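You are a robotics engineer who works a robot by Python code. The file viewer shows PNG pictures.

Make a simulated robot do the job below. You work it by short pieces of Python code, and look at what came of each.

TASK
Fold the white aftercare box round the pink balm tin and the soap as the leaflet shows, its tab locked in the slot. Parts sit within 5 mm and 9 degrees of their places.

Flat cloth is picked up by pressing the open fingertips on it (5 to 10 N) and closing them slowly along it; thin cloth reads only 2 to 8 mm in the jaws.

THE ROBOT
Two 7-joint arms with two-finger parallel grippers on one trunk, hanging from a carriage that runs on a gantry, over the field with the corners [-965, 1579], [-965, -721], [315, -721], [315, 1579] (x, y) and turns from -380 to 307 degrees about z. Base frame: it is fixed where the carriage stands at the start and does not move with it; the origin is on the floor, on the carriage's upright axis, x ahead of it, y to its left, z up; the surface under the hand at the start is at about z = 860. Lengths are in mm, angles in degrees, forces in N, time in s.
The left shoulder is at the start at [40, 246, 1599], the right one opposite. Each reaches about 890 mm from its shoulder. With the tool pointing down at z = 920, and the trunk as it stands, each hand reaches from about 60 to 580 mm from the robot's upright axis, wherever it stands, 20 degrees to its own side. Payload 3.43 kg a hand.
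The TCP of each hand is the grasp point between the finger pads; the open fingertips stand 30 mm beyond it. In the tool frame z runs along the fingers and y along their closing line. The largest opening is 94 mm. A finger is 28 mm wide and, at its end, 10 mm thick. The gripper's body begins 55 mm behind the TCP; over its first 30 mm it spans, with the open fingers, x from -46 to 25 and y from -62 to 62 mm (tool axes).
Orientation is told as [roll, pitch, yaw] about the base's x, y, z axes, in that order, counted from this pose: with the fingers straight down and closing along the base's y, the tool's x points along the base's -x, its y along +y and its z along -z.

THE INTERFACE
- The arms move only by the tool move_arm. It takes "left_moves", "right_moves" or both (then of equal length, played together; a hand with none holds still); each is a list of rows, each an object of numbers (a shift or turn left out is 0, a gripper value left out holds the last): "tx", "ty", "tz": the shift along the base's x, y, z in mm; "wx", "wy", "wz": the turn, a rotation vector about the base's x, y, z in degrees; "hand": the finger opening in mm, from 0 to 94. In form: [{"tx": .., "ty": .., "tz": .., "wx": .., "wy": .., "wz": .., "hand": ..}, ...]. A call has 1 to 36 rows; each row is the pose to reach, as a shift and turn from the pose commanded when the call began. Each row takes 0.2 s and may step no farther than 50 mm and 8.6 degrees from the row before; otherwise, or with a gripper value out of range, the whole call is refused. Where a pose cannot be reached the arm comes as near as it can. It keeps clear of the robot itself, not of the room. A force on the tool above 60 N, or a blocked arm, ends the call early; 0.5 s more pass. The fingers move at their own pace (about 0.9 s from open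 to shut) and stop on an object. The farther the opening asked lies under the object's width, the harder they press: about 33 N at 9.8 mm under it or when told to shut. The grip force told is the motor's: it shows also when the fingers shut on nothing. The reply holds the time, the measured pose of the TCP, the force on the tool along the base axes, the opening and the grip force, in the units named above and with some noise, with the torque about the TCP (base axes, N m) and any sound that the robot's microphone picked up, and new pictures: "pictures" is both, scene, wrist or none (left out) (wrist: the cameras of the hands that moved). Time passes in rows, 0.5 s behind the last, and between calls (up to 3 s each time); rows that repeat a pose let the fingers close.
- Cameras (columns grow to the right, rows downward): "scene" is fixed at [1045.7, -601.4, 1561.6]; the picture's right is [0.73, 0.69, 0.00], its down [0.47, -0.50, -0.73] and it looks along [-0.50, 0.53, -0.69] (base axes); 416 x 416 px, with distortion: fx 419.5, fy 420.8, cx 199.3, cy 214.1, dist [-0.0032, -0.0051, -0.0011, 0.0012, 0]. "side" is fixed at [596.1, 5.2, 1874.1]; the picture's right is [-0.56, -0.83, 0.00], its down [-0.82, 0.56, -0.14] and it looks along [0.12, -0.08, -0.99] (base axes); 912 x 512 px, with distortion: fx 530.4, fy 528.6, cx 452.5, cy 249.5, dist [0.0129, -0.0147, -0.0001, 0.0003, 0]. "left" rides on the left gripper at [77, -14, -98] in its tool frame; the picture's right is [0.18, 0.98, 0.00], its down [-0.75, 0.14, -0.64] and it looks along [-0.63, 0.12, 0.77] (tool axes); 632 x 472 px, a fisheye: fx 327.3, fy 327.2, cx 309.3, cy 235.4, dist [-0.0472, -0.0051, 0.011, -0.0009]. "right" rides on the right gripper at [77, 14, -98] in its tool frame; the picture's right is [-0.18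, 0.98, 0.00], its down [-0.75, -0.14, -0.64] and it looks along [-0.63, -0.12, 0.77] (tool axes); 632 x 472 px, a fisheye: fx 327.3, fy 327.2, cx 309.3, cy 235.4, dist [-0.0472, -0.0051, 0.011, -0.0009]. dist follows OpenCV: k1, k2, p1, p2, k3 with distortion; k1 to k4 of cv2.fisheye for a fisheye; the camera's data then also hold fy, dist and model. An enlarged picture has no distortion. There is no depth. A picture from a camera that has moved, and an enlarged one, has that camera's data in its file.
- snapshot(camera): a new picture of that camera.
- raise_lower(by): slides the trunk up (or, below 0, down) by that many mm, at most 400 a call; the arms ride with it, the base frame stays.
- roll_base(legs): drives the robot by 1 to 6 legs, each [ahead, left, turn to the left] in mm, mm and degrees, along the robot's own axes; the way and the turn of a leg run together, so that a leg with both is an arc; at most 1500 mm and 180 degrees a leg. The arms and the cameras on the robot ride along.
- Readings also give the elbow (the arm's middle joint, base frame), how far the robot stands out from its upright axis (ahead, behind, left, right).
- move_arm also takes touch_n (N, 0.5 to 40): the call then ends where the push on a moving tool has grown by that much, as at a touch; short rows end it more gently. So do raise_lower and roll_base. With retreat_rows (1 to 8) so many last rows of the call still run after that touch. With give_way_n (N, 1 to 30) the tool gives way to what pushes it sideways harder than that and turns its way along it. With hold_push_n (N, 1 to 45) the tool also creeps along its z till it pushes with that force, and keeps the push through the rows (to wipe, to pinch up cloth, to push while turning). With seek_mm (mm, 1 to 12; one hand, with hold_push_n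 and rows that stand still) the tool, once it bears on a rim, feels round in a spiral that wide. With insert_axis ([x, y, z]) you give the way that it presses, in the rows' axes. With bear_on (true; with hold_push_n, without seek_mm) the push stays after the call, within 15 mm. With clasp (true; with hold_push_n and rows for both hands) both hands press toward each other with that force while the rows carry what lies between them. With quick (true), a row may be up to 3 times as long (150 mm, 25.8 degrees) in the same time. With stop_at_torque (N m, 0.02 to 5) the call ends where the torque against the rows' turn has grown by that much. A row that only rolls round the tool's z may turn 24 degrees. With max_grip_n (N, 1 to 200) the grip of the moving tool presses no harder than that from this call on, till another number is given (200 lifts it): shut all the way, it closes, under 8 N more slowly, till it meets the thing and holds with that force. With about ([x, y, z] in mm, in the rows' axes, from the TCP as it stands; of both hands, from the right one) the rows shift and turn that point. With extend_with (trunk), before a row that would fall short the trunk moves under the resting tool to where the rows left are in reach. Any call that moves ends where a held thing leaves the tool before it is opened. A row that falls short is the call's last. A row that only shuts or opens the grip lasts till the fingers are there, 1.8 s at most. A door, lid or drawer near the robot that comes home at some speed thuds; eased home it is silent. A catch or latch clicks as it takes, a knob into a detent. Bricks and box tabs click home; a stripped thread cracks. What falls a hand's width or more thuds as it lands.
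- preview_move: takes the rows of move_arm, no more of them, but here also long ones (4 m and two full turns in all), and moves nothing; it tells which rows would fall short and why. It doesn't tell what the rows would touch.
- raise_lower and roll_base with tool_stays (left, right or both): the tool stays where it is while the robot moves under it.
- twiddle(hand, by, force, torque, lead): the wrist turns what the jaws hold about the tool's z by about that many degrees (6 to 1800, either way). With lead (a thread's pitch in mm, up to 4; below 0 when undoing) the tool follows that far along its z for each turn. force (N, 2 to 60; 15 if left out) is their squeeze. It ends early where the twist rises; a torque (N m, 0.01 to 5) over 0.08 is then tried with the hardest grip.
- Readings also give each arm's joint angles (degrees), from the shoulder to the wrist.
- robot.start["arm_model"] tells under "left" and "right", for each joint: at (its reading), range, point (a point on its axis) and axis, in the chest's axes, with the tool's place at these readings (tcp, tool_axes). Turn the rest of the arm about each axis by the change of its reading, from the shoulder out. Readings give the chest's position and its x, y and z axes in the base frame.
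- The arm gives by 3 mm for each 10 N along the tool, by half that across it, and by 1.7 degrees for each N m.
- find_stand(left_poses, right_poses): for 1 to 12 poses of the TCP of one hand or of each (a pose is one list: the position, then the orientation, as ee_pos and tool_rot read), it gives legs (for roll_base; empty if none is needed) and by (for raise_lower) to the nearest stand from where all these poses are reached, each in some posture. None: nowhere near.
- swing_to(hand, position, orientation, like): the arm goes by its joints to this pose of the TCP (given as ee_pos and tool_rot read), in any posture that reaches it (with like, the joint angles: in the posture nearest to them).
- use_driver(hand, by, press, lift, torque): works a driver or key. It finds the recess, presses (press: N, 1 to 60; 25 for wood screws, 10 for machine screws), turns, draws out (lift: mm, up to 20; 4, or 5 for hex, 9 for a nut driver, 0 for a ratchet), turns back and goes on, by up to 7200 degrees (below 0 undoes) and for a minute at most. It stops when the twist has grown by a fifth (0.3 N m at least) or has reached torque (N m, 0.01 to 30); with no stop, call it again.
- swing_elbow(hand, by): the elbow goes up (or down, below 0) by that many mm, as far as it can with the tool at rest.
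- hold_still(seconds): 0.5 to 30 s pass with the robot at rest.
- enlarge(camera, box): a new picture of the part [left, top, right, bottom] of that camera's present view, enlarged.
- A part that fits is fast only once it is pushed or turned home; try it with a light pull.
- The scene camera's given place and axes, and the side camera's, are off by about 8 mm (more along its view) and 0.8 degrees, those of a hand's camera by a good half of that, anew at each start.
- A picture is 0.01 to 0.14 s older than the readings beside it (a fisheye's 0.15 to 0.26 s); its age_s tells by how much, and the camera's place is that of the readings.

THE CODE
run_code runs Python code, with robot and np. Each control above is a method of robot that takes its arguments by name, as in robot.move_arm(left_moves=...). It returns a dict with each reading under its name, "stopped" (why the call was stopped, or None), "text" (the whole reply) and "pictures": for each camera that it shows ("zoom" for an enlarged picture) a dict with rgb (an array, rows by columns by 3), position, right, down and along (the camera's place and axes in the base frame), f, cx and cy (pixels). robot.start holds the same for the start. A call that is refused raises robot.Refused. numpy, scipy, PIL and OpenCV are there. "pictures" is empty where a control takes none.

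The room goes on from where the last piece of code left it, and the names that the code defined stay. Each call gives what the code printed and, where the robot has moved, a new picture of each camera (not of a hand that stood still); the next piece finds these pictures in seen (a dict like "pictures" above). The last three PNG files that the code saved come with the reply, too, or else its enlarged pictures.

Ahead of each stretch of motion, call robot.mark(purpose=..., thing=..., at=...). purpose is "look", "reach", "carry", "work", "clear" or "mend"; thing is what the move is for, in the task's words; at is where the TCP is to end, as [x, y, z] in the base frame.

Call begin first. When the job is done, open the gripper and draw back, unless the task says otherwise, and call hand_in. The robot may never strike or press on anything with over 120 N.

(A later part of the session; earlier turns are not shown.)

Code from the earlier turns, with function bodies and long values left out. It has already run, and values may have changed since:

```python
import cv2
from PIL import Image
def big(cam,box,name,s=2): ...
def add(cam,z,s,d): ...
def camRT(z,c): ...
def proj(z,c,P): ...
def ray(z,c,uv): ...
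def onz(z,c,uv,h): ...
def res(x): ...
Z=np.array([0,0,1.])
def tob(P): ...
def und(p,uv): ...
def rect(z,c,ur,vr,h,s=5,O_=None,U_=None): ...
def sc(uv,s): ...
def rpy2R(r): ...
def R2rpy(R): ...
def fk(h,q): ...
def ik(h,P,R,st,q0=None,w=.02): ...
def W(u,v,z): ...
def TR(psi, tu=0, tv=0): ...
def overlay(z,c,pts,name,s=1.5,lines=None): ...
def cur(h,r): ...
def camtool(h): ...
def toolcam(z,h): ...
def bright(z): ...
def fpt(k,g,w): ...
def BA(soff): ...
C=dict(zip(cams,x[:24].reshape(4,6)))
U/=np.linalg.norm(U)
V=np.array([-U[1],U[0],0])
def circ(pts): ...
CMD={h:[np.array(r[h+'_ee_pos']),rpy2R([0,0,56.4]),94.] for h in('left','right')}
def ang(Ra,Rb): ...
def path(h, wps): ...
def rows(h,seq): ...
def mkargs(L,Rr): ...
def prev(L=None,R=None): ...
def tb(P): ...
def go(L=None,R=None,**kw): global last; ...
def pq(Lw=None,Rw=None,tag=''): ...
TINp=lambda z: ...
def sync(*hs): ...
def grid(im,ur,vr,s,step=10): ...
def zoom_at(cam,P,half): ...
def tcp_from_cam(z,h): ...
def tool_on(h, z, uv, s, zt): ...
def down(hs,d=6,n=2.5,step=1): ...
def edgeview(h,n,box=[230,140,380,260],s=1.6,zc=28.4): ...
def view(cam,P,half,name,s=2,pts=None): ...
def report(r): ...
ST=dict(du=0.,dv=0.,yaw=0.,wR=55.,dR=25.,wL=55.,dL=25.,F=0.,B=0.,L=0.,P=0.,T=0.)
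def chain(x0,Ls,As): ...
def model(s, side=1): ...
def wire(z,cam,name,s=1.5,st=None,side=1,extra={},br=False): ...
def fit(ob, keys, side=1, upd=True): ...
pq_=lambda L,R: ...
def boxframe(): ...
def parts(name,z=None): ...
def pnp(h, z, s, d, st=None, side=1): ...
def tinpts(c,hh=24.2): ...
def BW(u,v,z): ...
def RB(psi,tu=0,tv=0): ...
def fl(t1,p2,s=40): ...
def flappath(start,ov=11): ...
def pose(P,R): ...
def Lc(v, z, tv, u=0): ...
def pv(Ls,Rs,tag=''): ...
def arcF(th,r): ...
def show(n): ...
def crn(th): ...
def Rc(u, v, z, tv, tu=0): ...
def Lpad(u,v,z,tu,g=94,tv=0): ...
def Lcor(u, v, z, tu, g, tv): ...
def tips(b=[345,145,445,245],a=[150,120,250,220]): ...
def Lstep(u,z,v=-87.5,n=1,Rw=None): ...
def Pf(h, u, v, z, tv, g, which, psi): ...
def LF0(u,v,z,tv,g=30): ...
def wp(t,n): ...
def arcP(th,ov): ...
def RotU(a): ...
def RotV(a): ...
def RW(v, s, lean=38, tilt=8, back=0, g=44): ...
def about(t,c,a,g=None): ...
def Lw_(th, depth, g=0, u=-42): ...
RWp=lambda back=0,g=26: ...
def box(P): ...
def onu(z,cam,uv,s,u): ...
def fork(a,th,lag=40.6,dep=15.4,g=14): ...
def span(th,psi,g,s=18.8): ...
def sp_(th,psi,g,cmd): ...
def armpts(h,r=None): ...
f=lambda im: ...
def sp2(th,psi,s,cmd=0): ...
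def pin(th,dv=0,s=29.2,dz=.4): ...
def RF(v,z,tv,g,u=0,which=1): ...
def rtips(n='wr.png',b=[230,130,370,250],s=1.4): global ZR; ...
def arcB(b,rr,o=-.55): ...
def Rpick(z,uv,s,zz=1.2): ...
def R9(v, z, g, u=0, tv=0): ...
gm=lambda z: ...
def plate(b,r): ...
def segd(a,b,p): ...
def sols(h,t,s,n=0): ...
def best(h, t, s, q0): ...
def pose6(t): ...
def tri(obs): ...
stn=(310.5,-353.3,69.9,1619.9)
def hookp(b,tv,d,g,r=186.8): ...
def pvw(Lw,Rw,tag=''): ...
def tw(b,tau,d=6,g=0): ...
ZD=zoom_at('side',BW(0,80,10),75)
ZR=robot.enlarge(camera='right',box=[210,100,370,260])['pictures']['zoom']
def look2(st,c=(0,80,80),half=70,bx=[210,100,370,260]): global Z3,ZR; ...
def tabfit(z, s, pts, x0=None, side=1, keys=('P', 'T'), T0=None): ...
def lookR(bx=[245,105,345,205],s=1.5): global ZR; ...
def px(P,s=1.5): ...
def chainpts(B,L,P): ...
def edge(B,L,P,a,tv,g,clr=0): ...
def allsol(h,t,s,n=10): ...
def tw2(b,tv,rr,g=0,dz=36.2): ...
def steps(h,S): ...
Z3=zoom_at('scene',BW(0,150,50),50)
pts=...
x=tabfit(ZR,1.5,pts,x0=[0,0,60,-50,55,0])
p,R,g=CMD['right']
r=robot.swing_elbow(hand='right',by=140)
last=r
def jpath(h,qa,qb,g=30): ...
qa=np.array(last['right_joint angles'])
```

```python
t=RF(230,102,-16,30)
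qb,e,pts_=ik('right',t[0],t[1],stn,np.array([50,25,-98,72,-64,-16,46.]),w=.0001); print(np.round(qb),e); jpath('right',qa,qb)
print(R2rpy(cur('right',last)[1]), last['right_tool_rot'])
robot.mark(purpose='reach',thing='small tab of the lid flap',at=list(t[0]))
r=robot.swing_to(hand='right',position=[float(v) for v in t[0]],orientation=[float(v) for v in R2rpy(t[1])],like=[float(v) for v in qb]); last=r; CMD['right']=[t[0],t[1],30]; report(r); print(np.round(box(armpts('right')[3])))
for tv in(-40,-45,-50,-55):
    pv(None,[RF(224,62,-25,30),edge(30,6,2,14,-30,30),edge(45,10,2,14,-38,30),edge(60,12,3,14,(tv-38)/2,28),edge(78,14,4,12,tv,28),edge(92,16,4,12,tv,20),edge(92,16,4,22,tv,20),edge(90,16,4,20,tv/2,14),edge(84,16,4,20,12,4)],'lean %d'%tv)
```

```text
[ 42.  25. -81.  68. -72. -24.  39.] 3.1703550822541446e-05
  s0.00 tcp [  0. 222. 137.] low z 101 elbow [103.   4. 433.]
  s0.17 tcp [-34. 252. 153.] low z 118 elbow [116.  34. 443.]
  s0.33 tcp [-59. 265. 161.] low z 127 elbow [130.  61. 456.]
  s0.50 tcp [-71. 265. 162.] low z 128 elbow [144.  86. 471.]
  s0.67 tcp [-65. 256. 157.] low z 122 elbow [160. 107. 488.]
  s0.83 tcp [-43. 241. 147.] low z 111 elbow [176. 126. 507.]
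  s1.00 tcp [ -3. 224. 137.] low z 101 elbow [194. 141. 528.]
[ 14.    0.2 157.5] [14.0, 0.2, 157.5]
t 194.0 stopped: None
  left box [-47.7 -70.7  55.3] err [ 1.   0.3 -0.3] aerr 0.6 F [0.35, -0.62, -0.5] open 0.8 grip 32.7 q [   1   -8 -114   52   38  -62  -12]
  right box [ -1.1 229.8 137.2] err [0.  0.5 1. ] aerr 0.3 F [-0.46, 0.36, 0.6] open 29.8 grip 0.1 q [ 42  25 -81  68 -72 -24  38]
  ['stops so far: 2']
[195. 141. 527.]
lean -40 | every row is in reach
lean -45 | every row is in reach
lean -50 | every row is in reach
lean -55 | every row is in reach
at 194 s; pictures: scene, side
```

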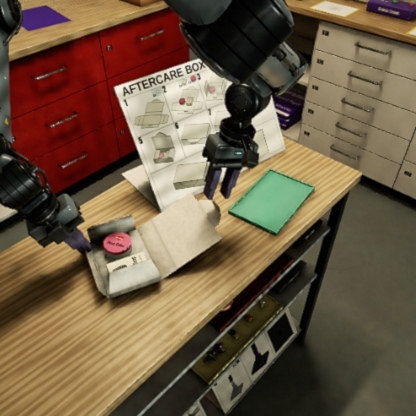

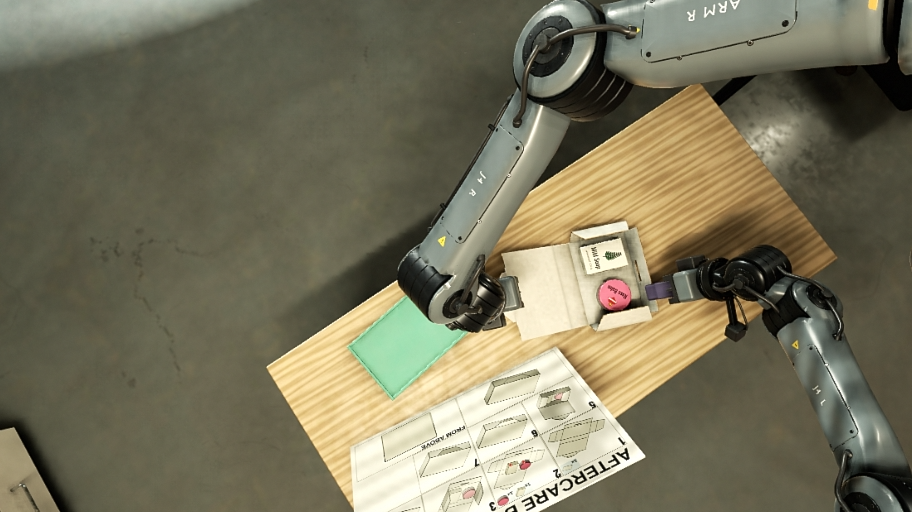

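```python
def hk(B,L,P,a,tv,g,clr=0):
    Ht,dd=chainpts(B,L,P)
    if tv+90-dd<=0: return edge(B,L,P,a,tv,g,clr)
    t_=np.radians(tv); E=Ht+a*np.array([np.sin(t_),-np.cos(t_)])+(.95+clr)*np.array([np.cos(t_),np.sin(t_)]); return RF(E[0],E[1],tv,g)
OFF=np.array([-1.8,.3,0.])
Rw=[wp(hk(24,0,0,13,-26,30,6),4),wp(hk(26,2,0,13,-28,30),1),wp(hk(33,6,2,13,-31,30),2),wp(hk(45,10,3,13,-35,30),2),wp(hk(59,12.5,4,13,-39,26),2),wp(hk(75,14.5,4,12,-42,26),3),wp(hk(90,16,4,11,-42,26),3)]
Rs=path('right',Rw); steps('right',Rs); pv(None,Rs)
pv(None,Rs+[edge(86,20,6,21,-42,20),edge(86,20,6,21,-25,16),edge(84,20,6,20,-10,13),edge(82,18,4,20,5,8),edge(80,18,4,20,12,4)])
```

```text
right steps mm [24, 13, 6, 3, 16, 15, 16, 22, 23, 22, 20, 17, 16, 15, 16, 15, 15] deg max 2.5 end [ -1.8  30.9 193.5]
 | every row is in reach
 | every row is in reach
at 194 s; pictures: scene, side
```

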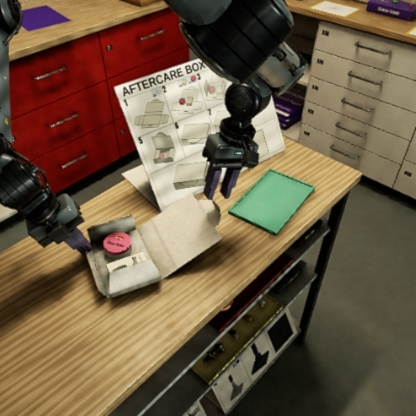

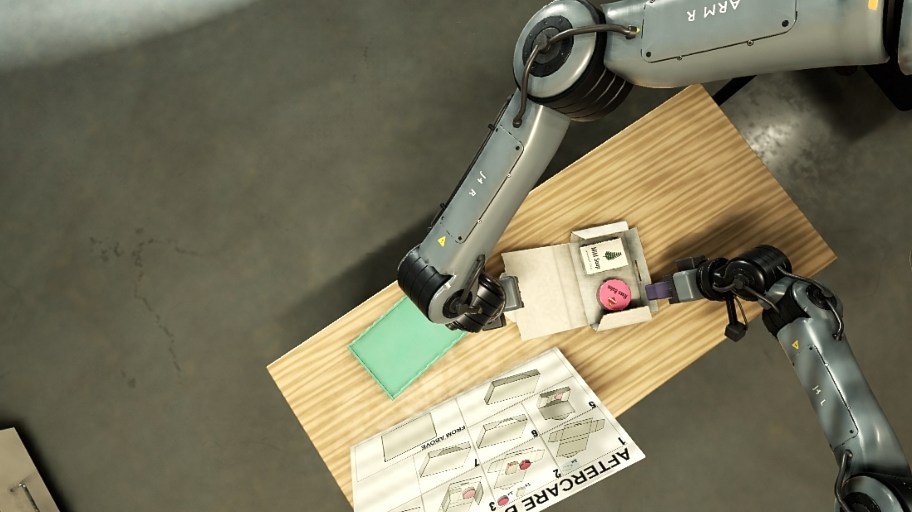

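```python
robot.mark(purpose='work',thing='back wall and lid of the aftercare box',at=list(Rs[-1][0]))
r=go(None,Rs)
lookR([225,80,385,240])
Z3=zoom_at('scene',BW(0,30,90),70); wire(Z3,'scene','b.png',2.2,st=dict(ST,B=90,L=16,P=4,T=55))
```

```text
t 197.8 stopped: None
  left box [-47.7 -70.9  55.3] err [ 0.9  0.2 -0.3] aerr 0.7 F [-0.59, 0.41, -0.3] open 0.8 grip 33.1 q [   1   -8 -114   52   38  -62  -12]
  right box [ -4.6  35.8 193.8] err [ 0.1 -0.1  0.3] aerr 0.3 F [-0.37, 0.39, 0.8] open 26.0 grip 0.5 q [  52   30 -111   94  -70    3   65]
  ['stops so far: 2']
at 198 s; pictures: scene, right, side, wr.png, b.png
```

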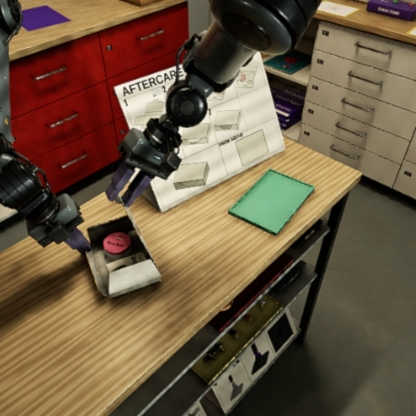

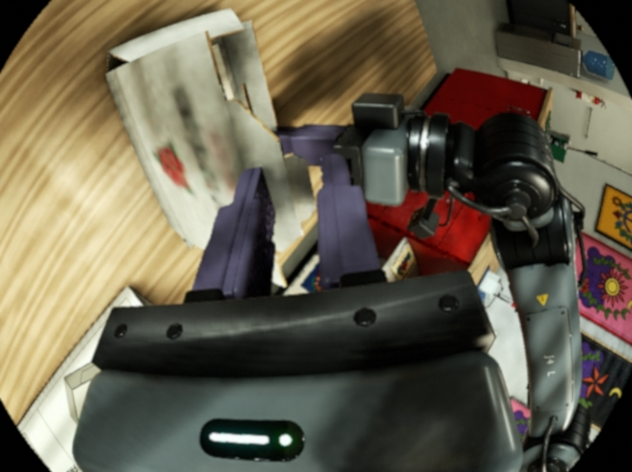

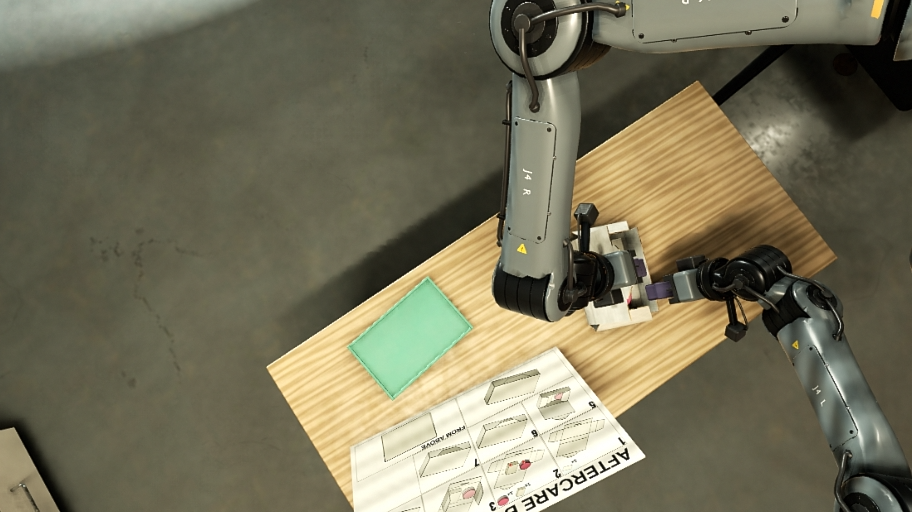

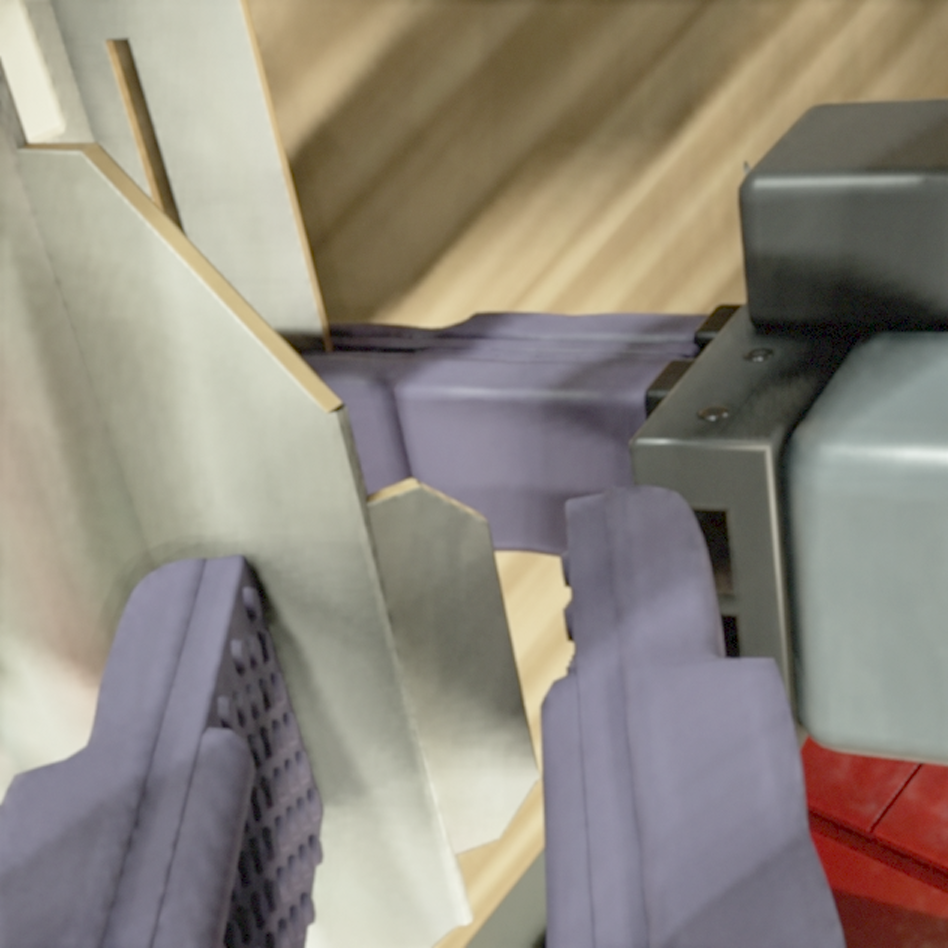

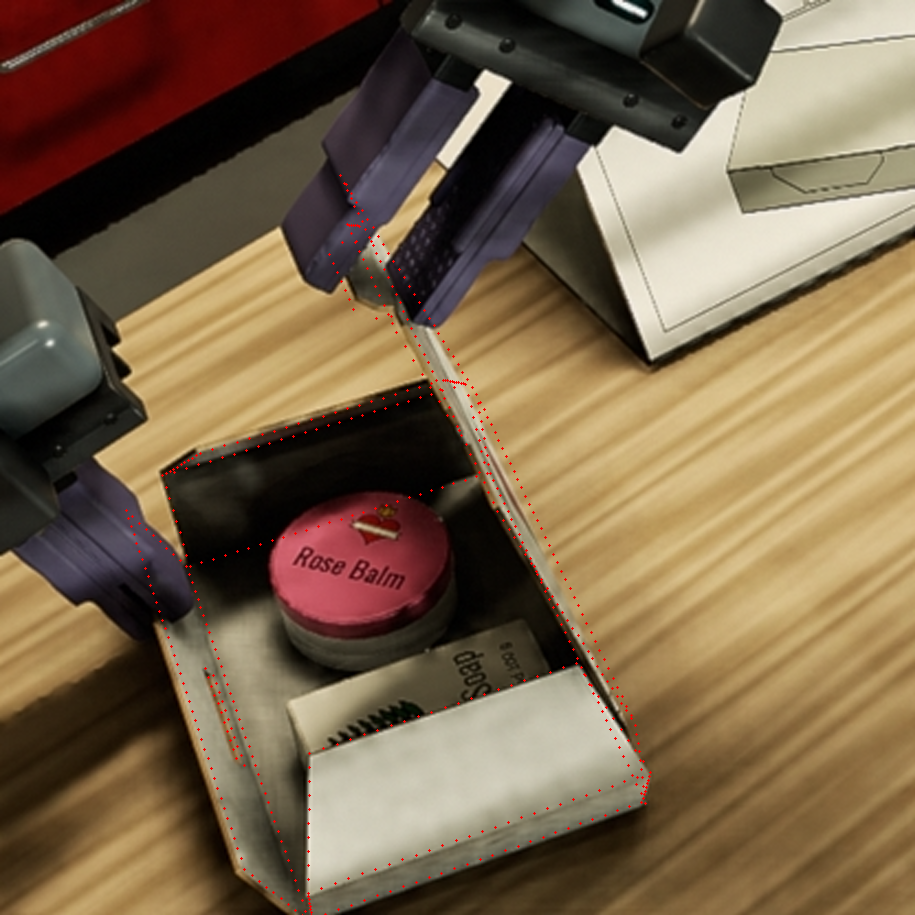

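```python
pts={'PR1o':(82,151),'PR1':(96,145),'PR2o':(331,411),'PR2':(343,406),'TR1o':(417,487),'TR2o':(487,519),'TL2o':(538,772),'TL1o':(500,838),'PL2o':(468,923)}
x=tabfit(ZR,1.5,pts,x0=[0,-3,26,60,55,0])
p,R,g=CMD['right']; crs=box(p+R@x[:3]); print('crease',crs,'radius',np.hypot(crs[1]-55,crs[2]-.25),'P direction',90-42+x[3])
Z4=robot.enlarge(camera='right',box=[90,0,300,260])['pictures']['zoom']; wire(Z4,'right','a.png',1.5,st=dict(ST,B=92,L=14,P=4,T=55),side=-1,br=True)
```

```text
crease x,y,z [ 1.3 -1.8 25.2] P dir 54.6 tab 62.9 yaw -0.6 tip [ 1.4  6.7 29.6] rms 0.15
crease [ -0.5  15.4 173.6] radius 177.79679591899156 P direction 102.59704792140045
at 198 s; pictures: a.png
```

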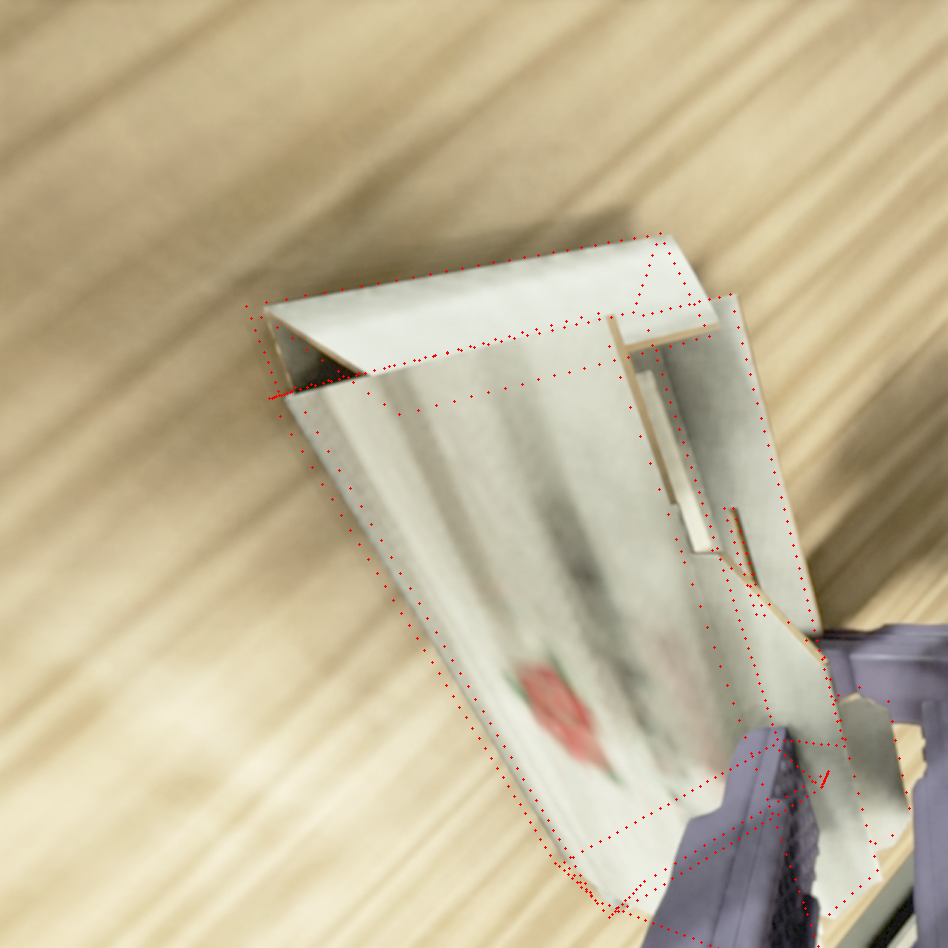

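```python
p,R,g=CMD['right']; a_=np.radians(58); e_=R@np.array([0,np.sin(a_),-np.cos(a_)]); ux=R[:,0]
Rs=[(p-d_*e_+min(d_,3)/3*1.0*ux,R,19.5) for d_ in(0.5,2,4.5,7,9,10)]
robot.mark(purpose='work',thing='small tab of the lid flap',at=list(Rs[-1][0]))
steps('right',Rs); r=go(None,Rs)
lookR([225,80,385,240])
```

```text
right steps mm [1, 2, 3, 3, 2, 1] deg max 0.0 end [ -0.8  33.7 183.9]
t 199.7 stopped: None
  left box [-47.7 -70.9  55.3] err [ 0.9  0.2 -0.3] aerr 0.7 F [0.74, -0.78, -0.5] open 0.8 grip 32.7 q [   1   -8 -114   52   38  -62  -12]
  right box [ -3.8  38.2 185.3] err [-0.1 -0.5  1.4] aerr 0.2 F [-1.11, 0.64, 3.3] open 20.1 grip 2.0 q [  52   29 -111   91  -70    4   64]
  ['stops so far: 2']
at 200 s; pictures: scene, right, side, wr.png
```

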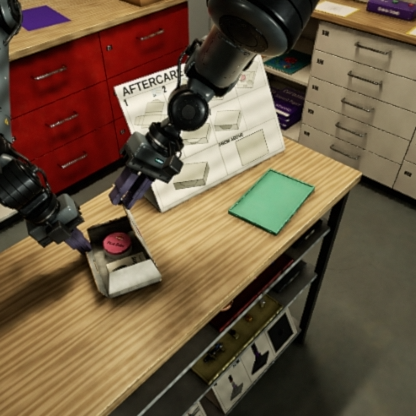

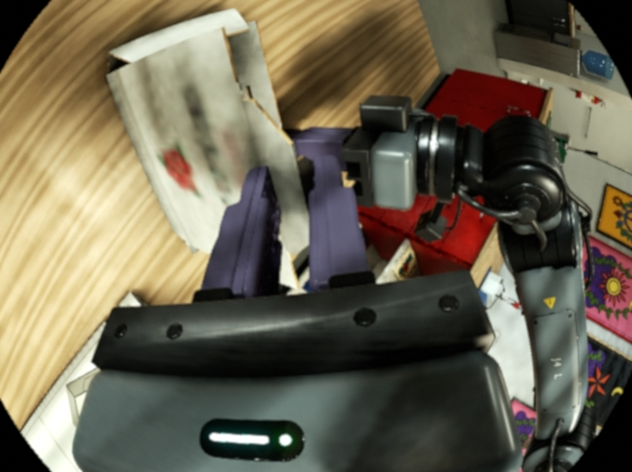

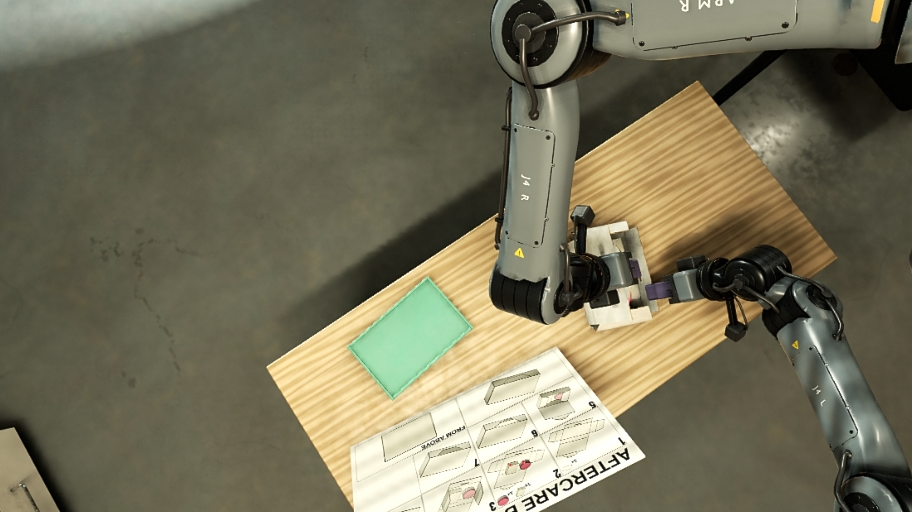

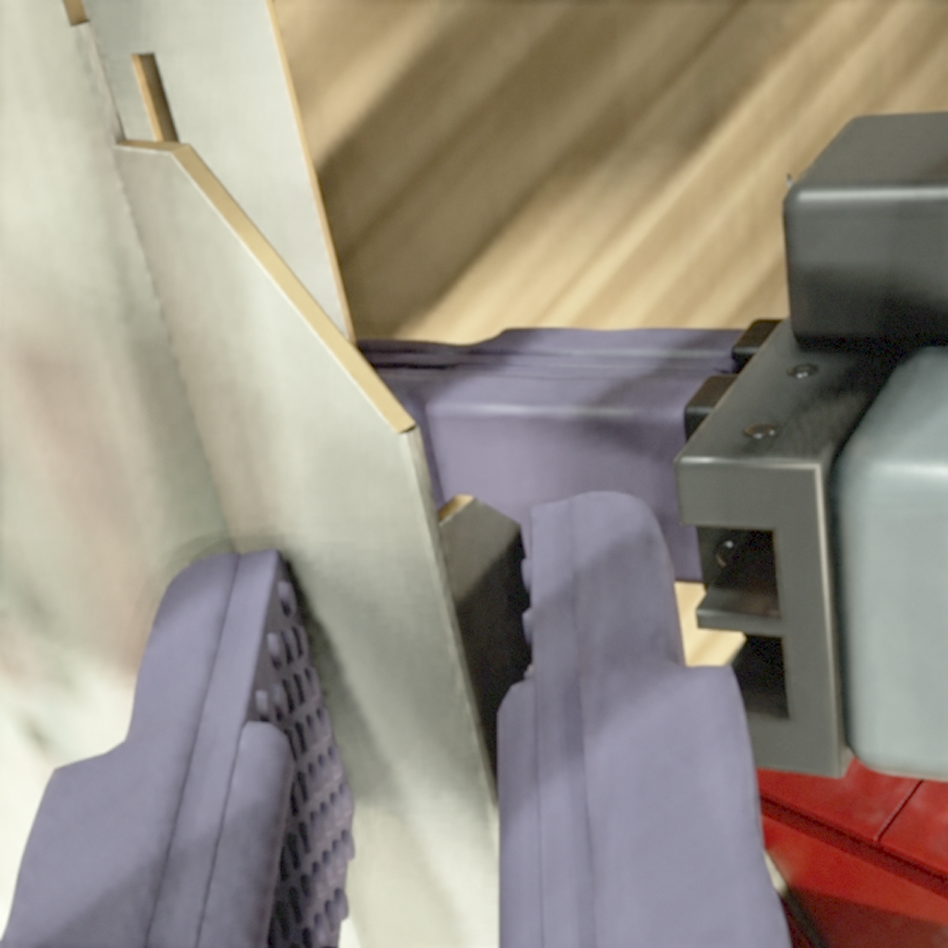

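```python
def tabfit2(pts,x0,xfix=None):
    # as tabfit, with the sideways place held near xfix
    zt=toolcam(ZR,'right'); out={}
    W_={'P':{'0':45,'1':45,'2':25.7},'T':{'0':17.9,'1':17.9,'2':13}}
    for k,uv in pts.items():
        xx=xfix+(1 if k[1]=='R' else -1)*W_[k[0]][k[2]]; t_,d_=ray(zt,C['right'],sc(uv,1.5)); out[k]=(t_+d_*(xx-t_[0])/d_[0])[1:]
    print({k:np.round(v,1).tolist() for k,v in out.items()}); return out
pts={'PR0o':(117,146),'PR1o':(176,152),'PR1':(189,146),'PR2o':(400,433),'PR2':(414,426),'TR1o':(473,499),'TR2o':(521,526)}
x=tabfit(ZR,1.5,pts,x0=[.3,4,22,58,85,0])
o=tabfit2(pts,.3)
p,R,g=CMD['right']; crs=box(p+R@x[:3]); print('crease',crs,'radius',np.hypot(crs[1]-55,crs[2]-.25),'P direction',90-42+x[3])
```

```text
crease x,y,z [-0.4  2.9 23.4] P dir 46.8 tab 93.6 yaw 0.4 tip [-0.4  9.  30.8] rms 0.14
Traceback (most recent call last):
  File "code168", line 10, in <module>
    o=tabfit2(pts,.3)
  File "code168", line 6, in tabfit2
    xx=xfix+(1 if k[1]=='R' else -1)*W_[k[0]][k[2]]; t_,d_=ray(zt,C['right'],sc(uv,1.5)); out[k]=(t_+d_*(xx-t_[0])/d_[0])[1:]
       ~~~~^~~~~~~~~~~~~~~~~~~~~~~~~~~~~~~~~~~~~~~~
TypeError: unsupported operand type(s) for +: 'NoneType' and 'int'
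at 200 s; pictures: none, as the robot has not moved
```

```python
for xf in(-.5,.5,1.5): o=tabfit2(pts,None,xf)
Z4=robot.enlarge(camera='right',box=[90,0,300,260])['pictures']['zoom']; wire(Z4,'right','a.png',1.5,st=dict(ST,B=92,L=14,P=-4,T=93),side=-1,br=True)
Z3=zoom_at('scene',BW(0,25,140),34); wire(Z3,'scene','b.png',2.2,st=dict(ST,B=92,L=14,P=-4,T=93),br=True)
```

```text
{'PR0o': [-16.9, 41.7], 'PR1o': [-11.3, 36.7], 'PR1': [-10.4, 37.7], 'PR2o': [2.5, 23.4], 'PR2': [3.5, 24.2], 'TR1o': [6.6, 26.4], 'TR2o': [9.7, 30.1]}
{'PR0o': [-15.8, 37.6], 'PR1o': [-10.4, 32.7], 'PR1': [-9.5, 33.7], 'PR2o': [2.8, 21.1], 'PR2': [3.8, 21.9], 'TR1o': [6.8, 24.3], 'TR2o': [9.8, 28.1]}
{'PR0o': [-14.7, 33.5], 'PR1o': [-9.5, 28.7], 'PR1': [-8.7, 29.6], 'PR2o': [3.1, 18.8], 'PR2': [4.1, 19.6], 'TR1o': [7.0, 22.3], 'TR2o': [10.0, 26.1]}
at 200 s; pictures: a.png, b.png
```

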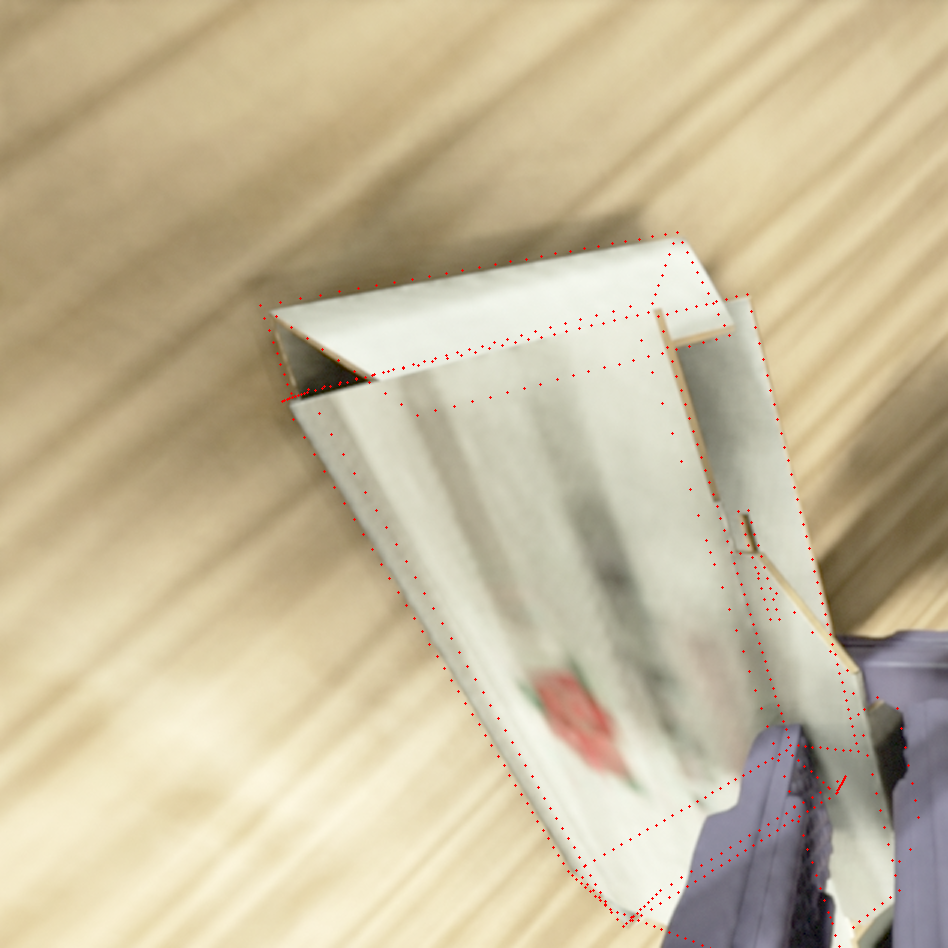

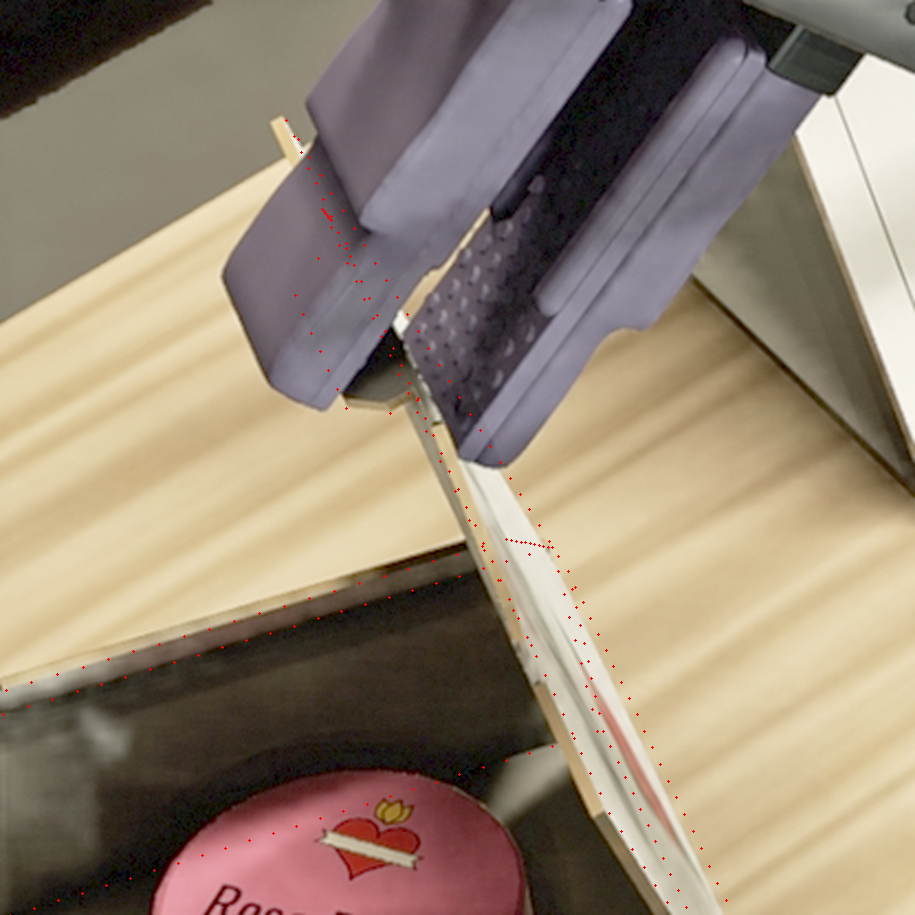

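```python
p,R,g=CMD['right']; crw=p+R@np.array([.8,4.6,22.3])
def bite(crw,tv,rho,a,g,xs=.6):
    Rr=RB(180,0,tv); t_=np.radians(-rho); c_=np.array([xs,-g/2+a*np.sin(t_)+.95*np.cos(t_),30.8-a*np.cos(t_)+.95*np.sin(t_)]); return (crw-Rr@c_,Rr,g)
Rs=[(p,R,14)]+[bite(crw,-42+8*k,-49+8*k,15-.5*k,14) for k in(1,2,3)]
steps('right',Rs); pv(None,Rs+[bite(crw,7,0,13,8)])
r=go(None,Rs)
lookR([225,80,385,240])
Z3=zoom_at('scene',BW(0,20,160),24); Image.fromarray(cv2.resize(bright(Z3)['rgb'],None,fx=2,fy=2,interpolation=cv2.INTER_CUBIC)).save('b.png')
```

```text
right steps mm [0, 5, 5, 5] deg max 8.0 end [ -0.6  20.8 188.5]
 | every row is in reach
t 201.7 stopped: stopped in row 4 (right hand): the held thing left the tool; the commanded pose is now the measured one
  left box [-47.9 -70.8  55.3] err [ 0.8  0.3 -0.3] aerr 0.7 F [0.4, -1.56, -0.7] open 0.8 grip 33.1 q [   1   -8 -114   52   38  -62  -12]
  right box [ -4.6  28.2 188.9] err [0. 0. 0.] aerr 0.0 F [-0.53, 1.62, 0.5] open 14.3 grip 2.2 q [  52   36 -114  109  -61  -23   72]
  ['stops so far: 2']
at 202 s; pictures: scene, right, side, wr.png, b.png
```

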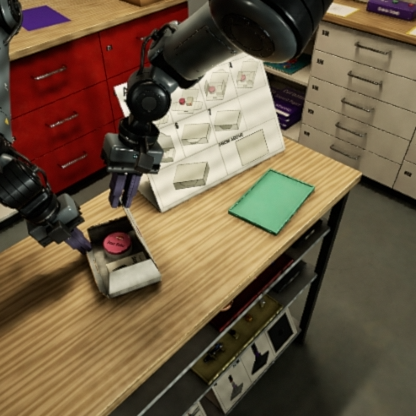

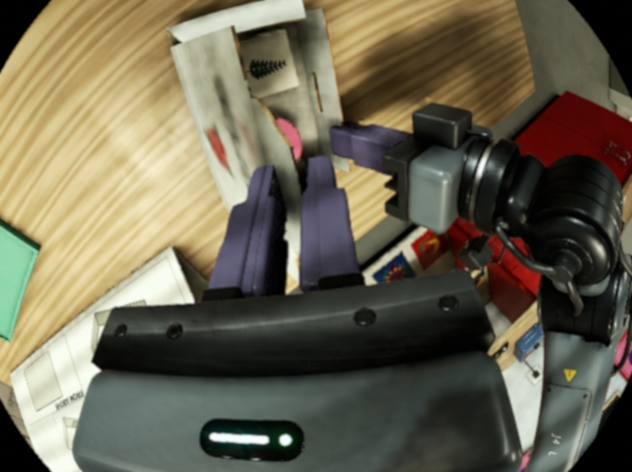

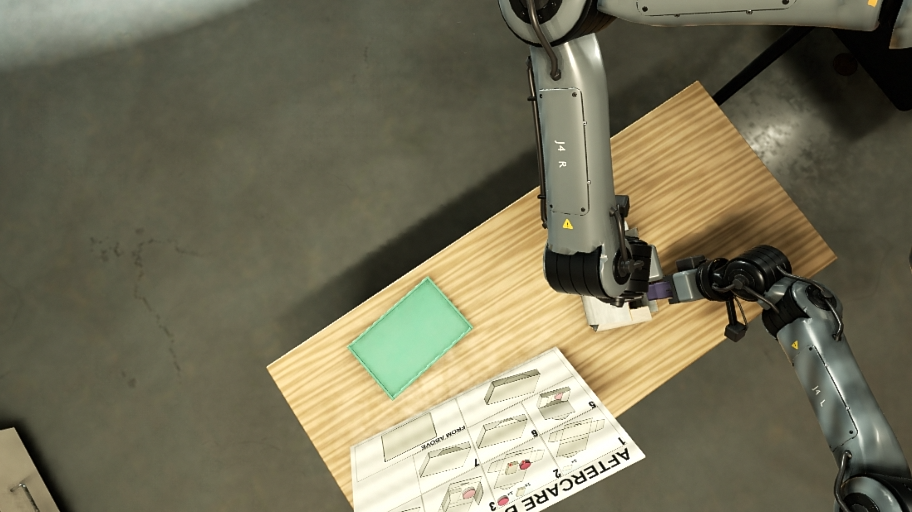

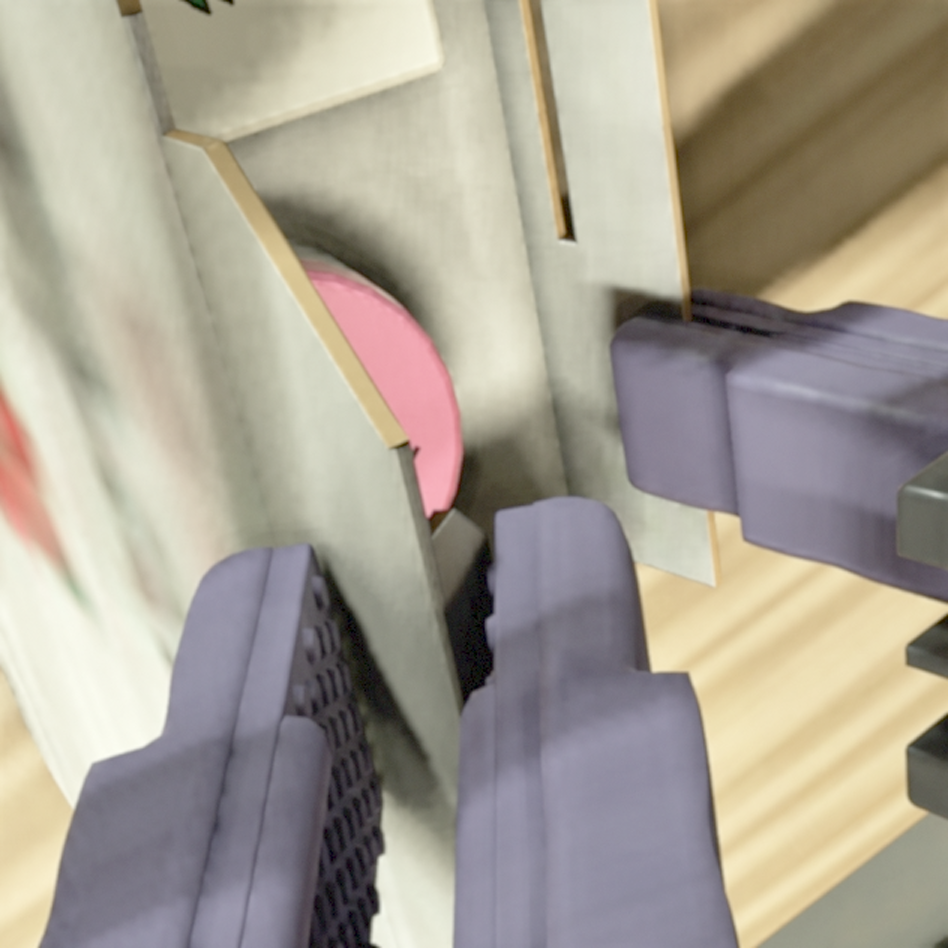

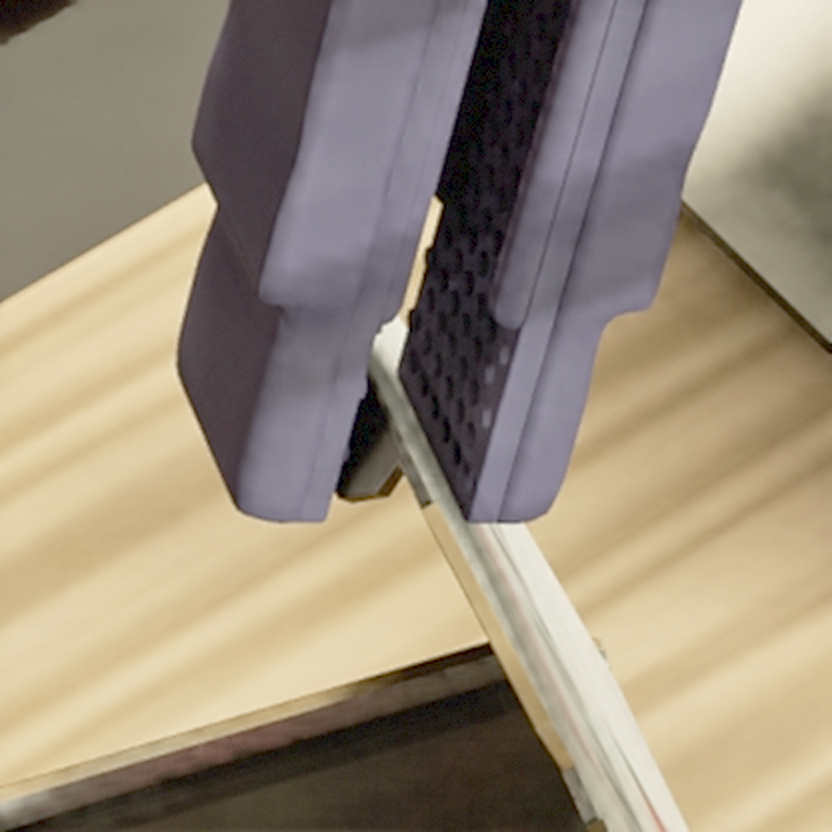

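```python
pts={'PR0o':(166,135),'PR1o':(207,149),'PR1':(223,141),'PR2o':(393,447),'PR2':(410,441),'TR1o':(453,508),'TR2o':(488,539)}
for xf in(0,.5,1): o=tabfit2(pts,None,xf)
p,R,g=CMD['right']; zb=np.array([U,V,Z])@R[:,2]; tvn=np.degrees(np.arctan2(zb[1],-zb[2])); print('lean',tvn, ang(R,cur('right',last)[1]), ang(R,RB(180,0,tvn)))
print(CMD['left'][0]-np.array(last['left_ee_pos']))
```

```text
{'PR0o': [-12.5, 40.1], 'PR1o': [-8.3, 33.9], 'PR1': [-7.3, 35.2], 'PR2o': [2.2, 20.0], 'PR2': [3.5, 20.5], 'TR1o': [5.1, 24.4], 'TR2o': [7.0, 27.8]}
{'PR0o': [-12.0, 38.0], 'PR1o': [-7.9, 31.9], 'PR1': [-6.9, 33.2], 'PR2o': [2.4, 18.8], 'PR2': [3.6, 19.4], 'TR1o': [5.2, 23.3], 'TR2o': [7.1, 26.8]}
{'PR0o': [-11.5, 35.9], 'PR1o': [-7.5, 29.9], 'PR1': [-6.5, 31.2], 'PR2o': [2.5, 17.7], 'PR2': [3.8, 18.2], 'TR1o': [5.4, 22.3], 'TR2o': [7.2, 25.8]}
lean -21.498136105912828 0.0 0.05860252163769939
[-0.8  0.   0.3]
at 202 s; pictures: none, as the robot has not moved
```

```python
p,R,g=CMD['right']; crw=p+R@np.array([.6,4.0,19.9])
def bite2(crw,tv,cy,cz,g): Rr=RB(180,0,tv); return (crw-Rr@np.array([.6,cy,cz]),Rr,g)
Rs=[(p,R,10.6),bite2(crw,-13.5,2.6,19,10.6),bite2(crw,-5.5,1.0,18.3,10.6),bite2(crw,-5.5,1.0,18.3,7.2)]
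crw2=Rs[-1][0]+Rs[-1][1]@np.array([.6,2.2,18.7])
Rs+=[bite2(crw2,2.5,.5,18.2,7.2),bite2(crw2,10.5,-1,18,7.2)]
steps('right',Rs); pv(None,Rs+[bite2(crw2,16,-1,18,7.2)])
r=go(None,Rs)
lookR([225,80,385,240])
Z3=zoom_at('scene',BW(0,10,160),24); Image.fromarray(cv2.resize(bright(Z3)['rgb'],None,fx=2,fy=2,interpolation=cv2.INTER_CUBIC)).save('b.png')
```

```text
right steps mm [0, 4, 4, 0, 4, 4] deg max 8.0 end [ -1.5   6.7 189.1]
 | every row is in reach
t 204.4 stopped: None
  left box [-47.6 -70.9  55.2] err [ 1.1  0.2 -0.4] aerr 0.7 F [0.16, -0.69, 0.2] open 0.8 grip 32.9 q [   1   -8 -114   52   38  -62  -12]
  right box [ -3.9  11.9 188.5] err [ 0.9  0.2 -0.6] aerr 0.1 F [-0.55, 0.86, 0.5] open 7.6 grip 1.5 q [  49   36 -130  120  -30  -68   62]
  ['stops so far: 2']
at 204 s; pictures: scene, right, side, wr.png, b.png
```

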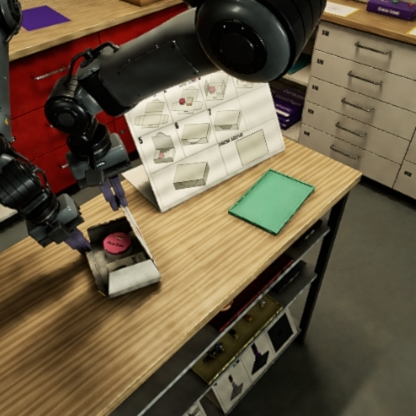

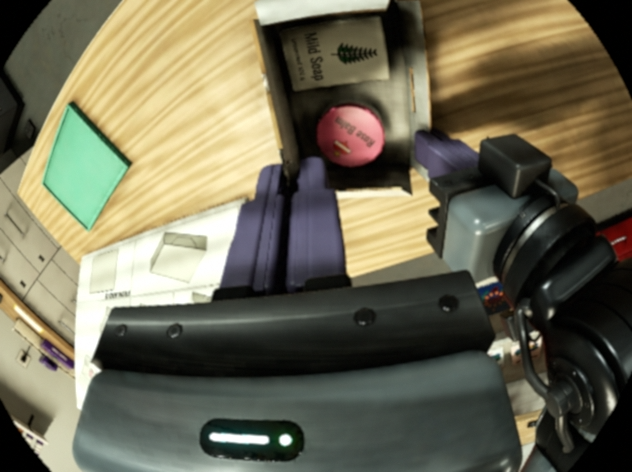

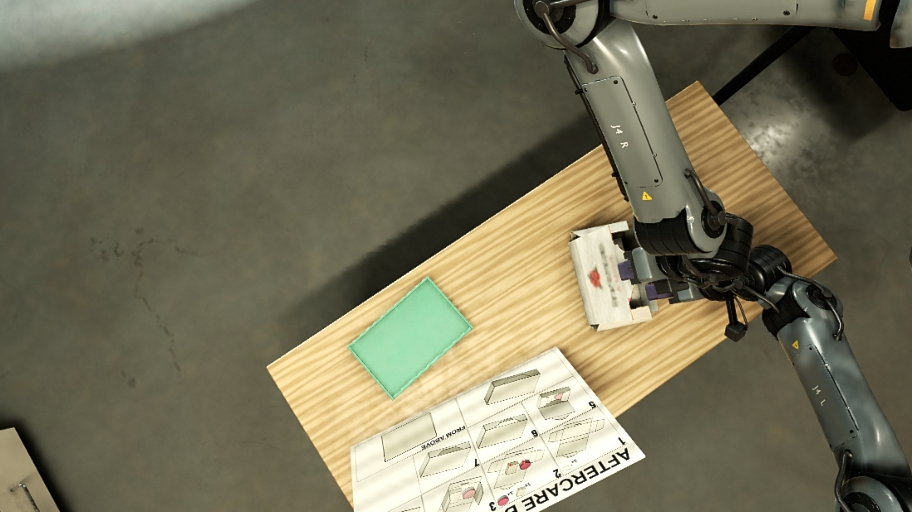

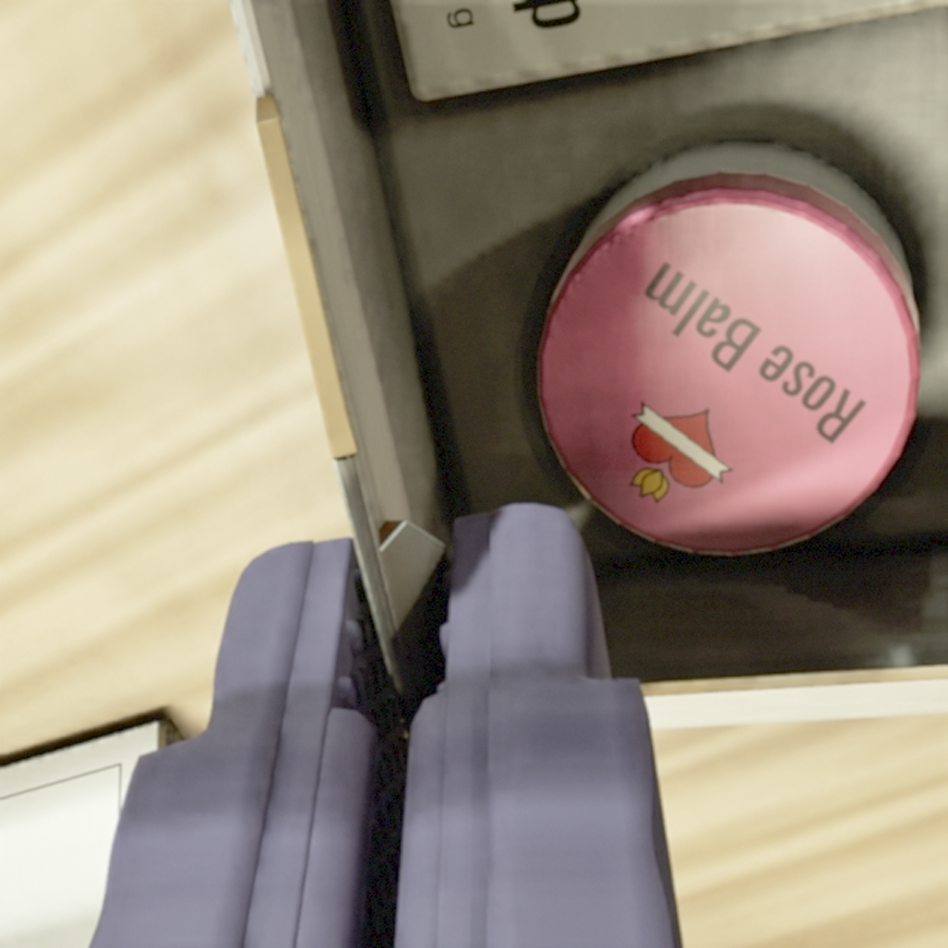

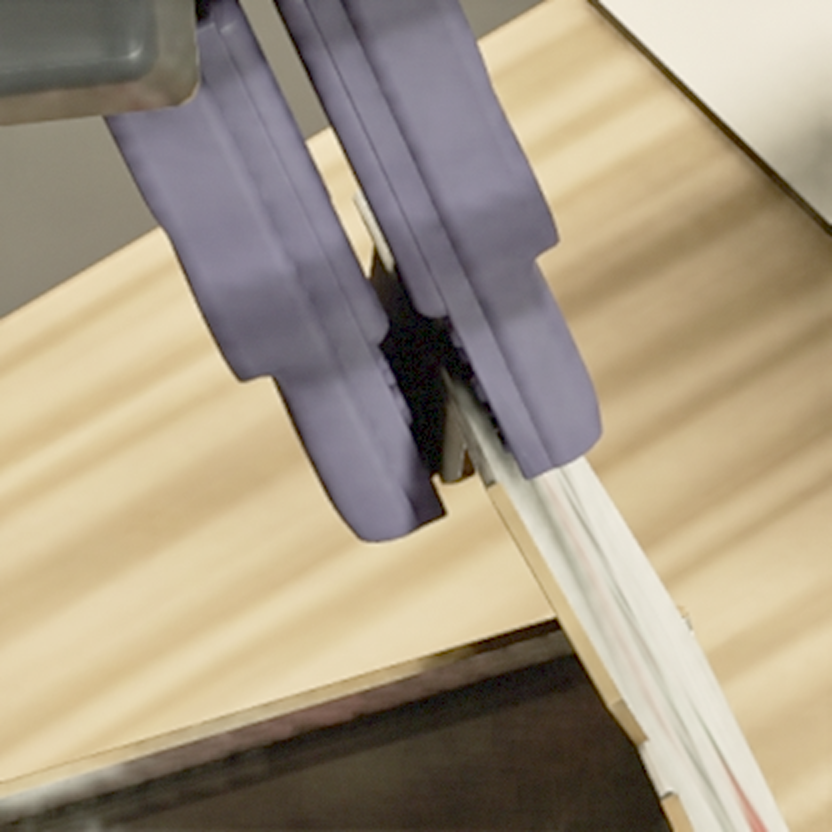

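```python
p,R,g=CMD['right']
r=go(None,[(p,R,2.2)]*2,max_grip_n=15)
lookR([225,80,385,240])
parts('a.png',ZD)
```

```text
t 205.3 stopped: None
  left box [-47.6 -71.   55.3] err [ 1.1  0.1 -0.3] aerr 0.7 Fmean [0.57, -0.82, -0.44] open 0.8 grip 32.7 q [   1   -8 -114   52   38  -62  -12]
  right box [ -4.1  10.9 189.2] err [ 0.8 -0.8  0.1] aerr 0.1 Fmean [-0.36, 1.23, 0.16] open 3.3 grip 2.9 q [  49   36 -130  120  -29  -68   62]
  ['stops so far: 2']
at 205 s; pictures: scene, right, side, wr.png, a.png
```

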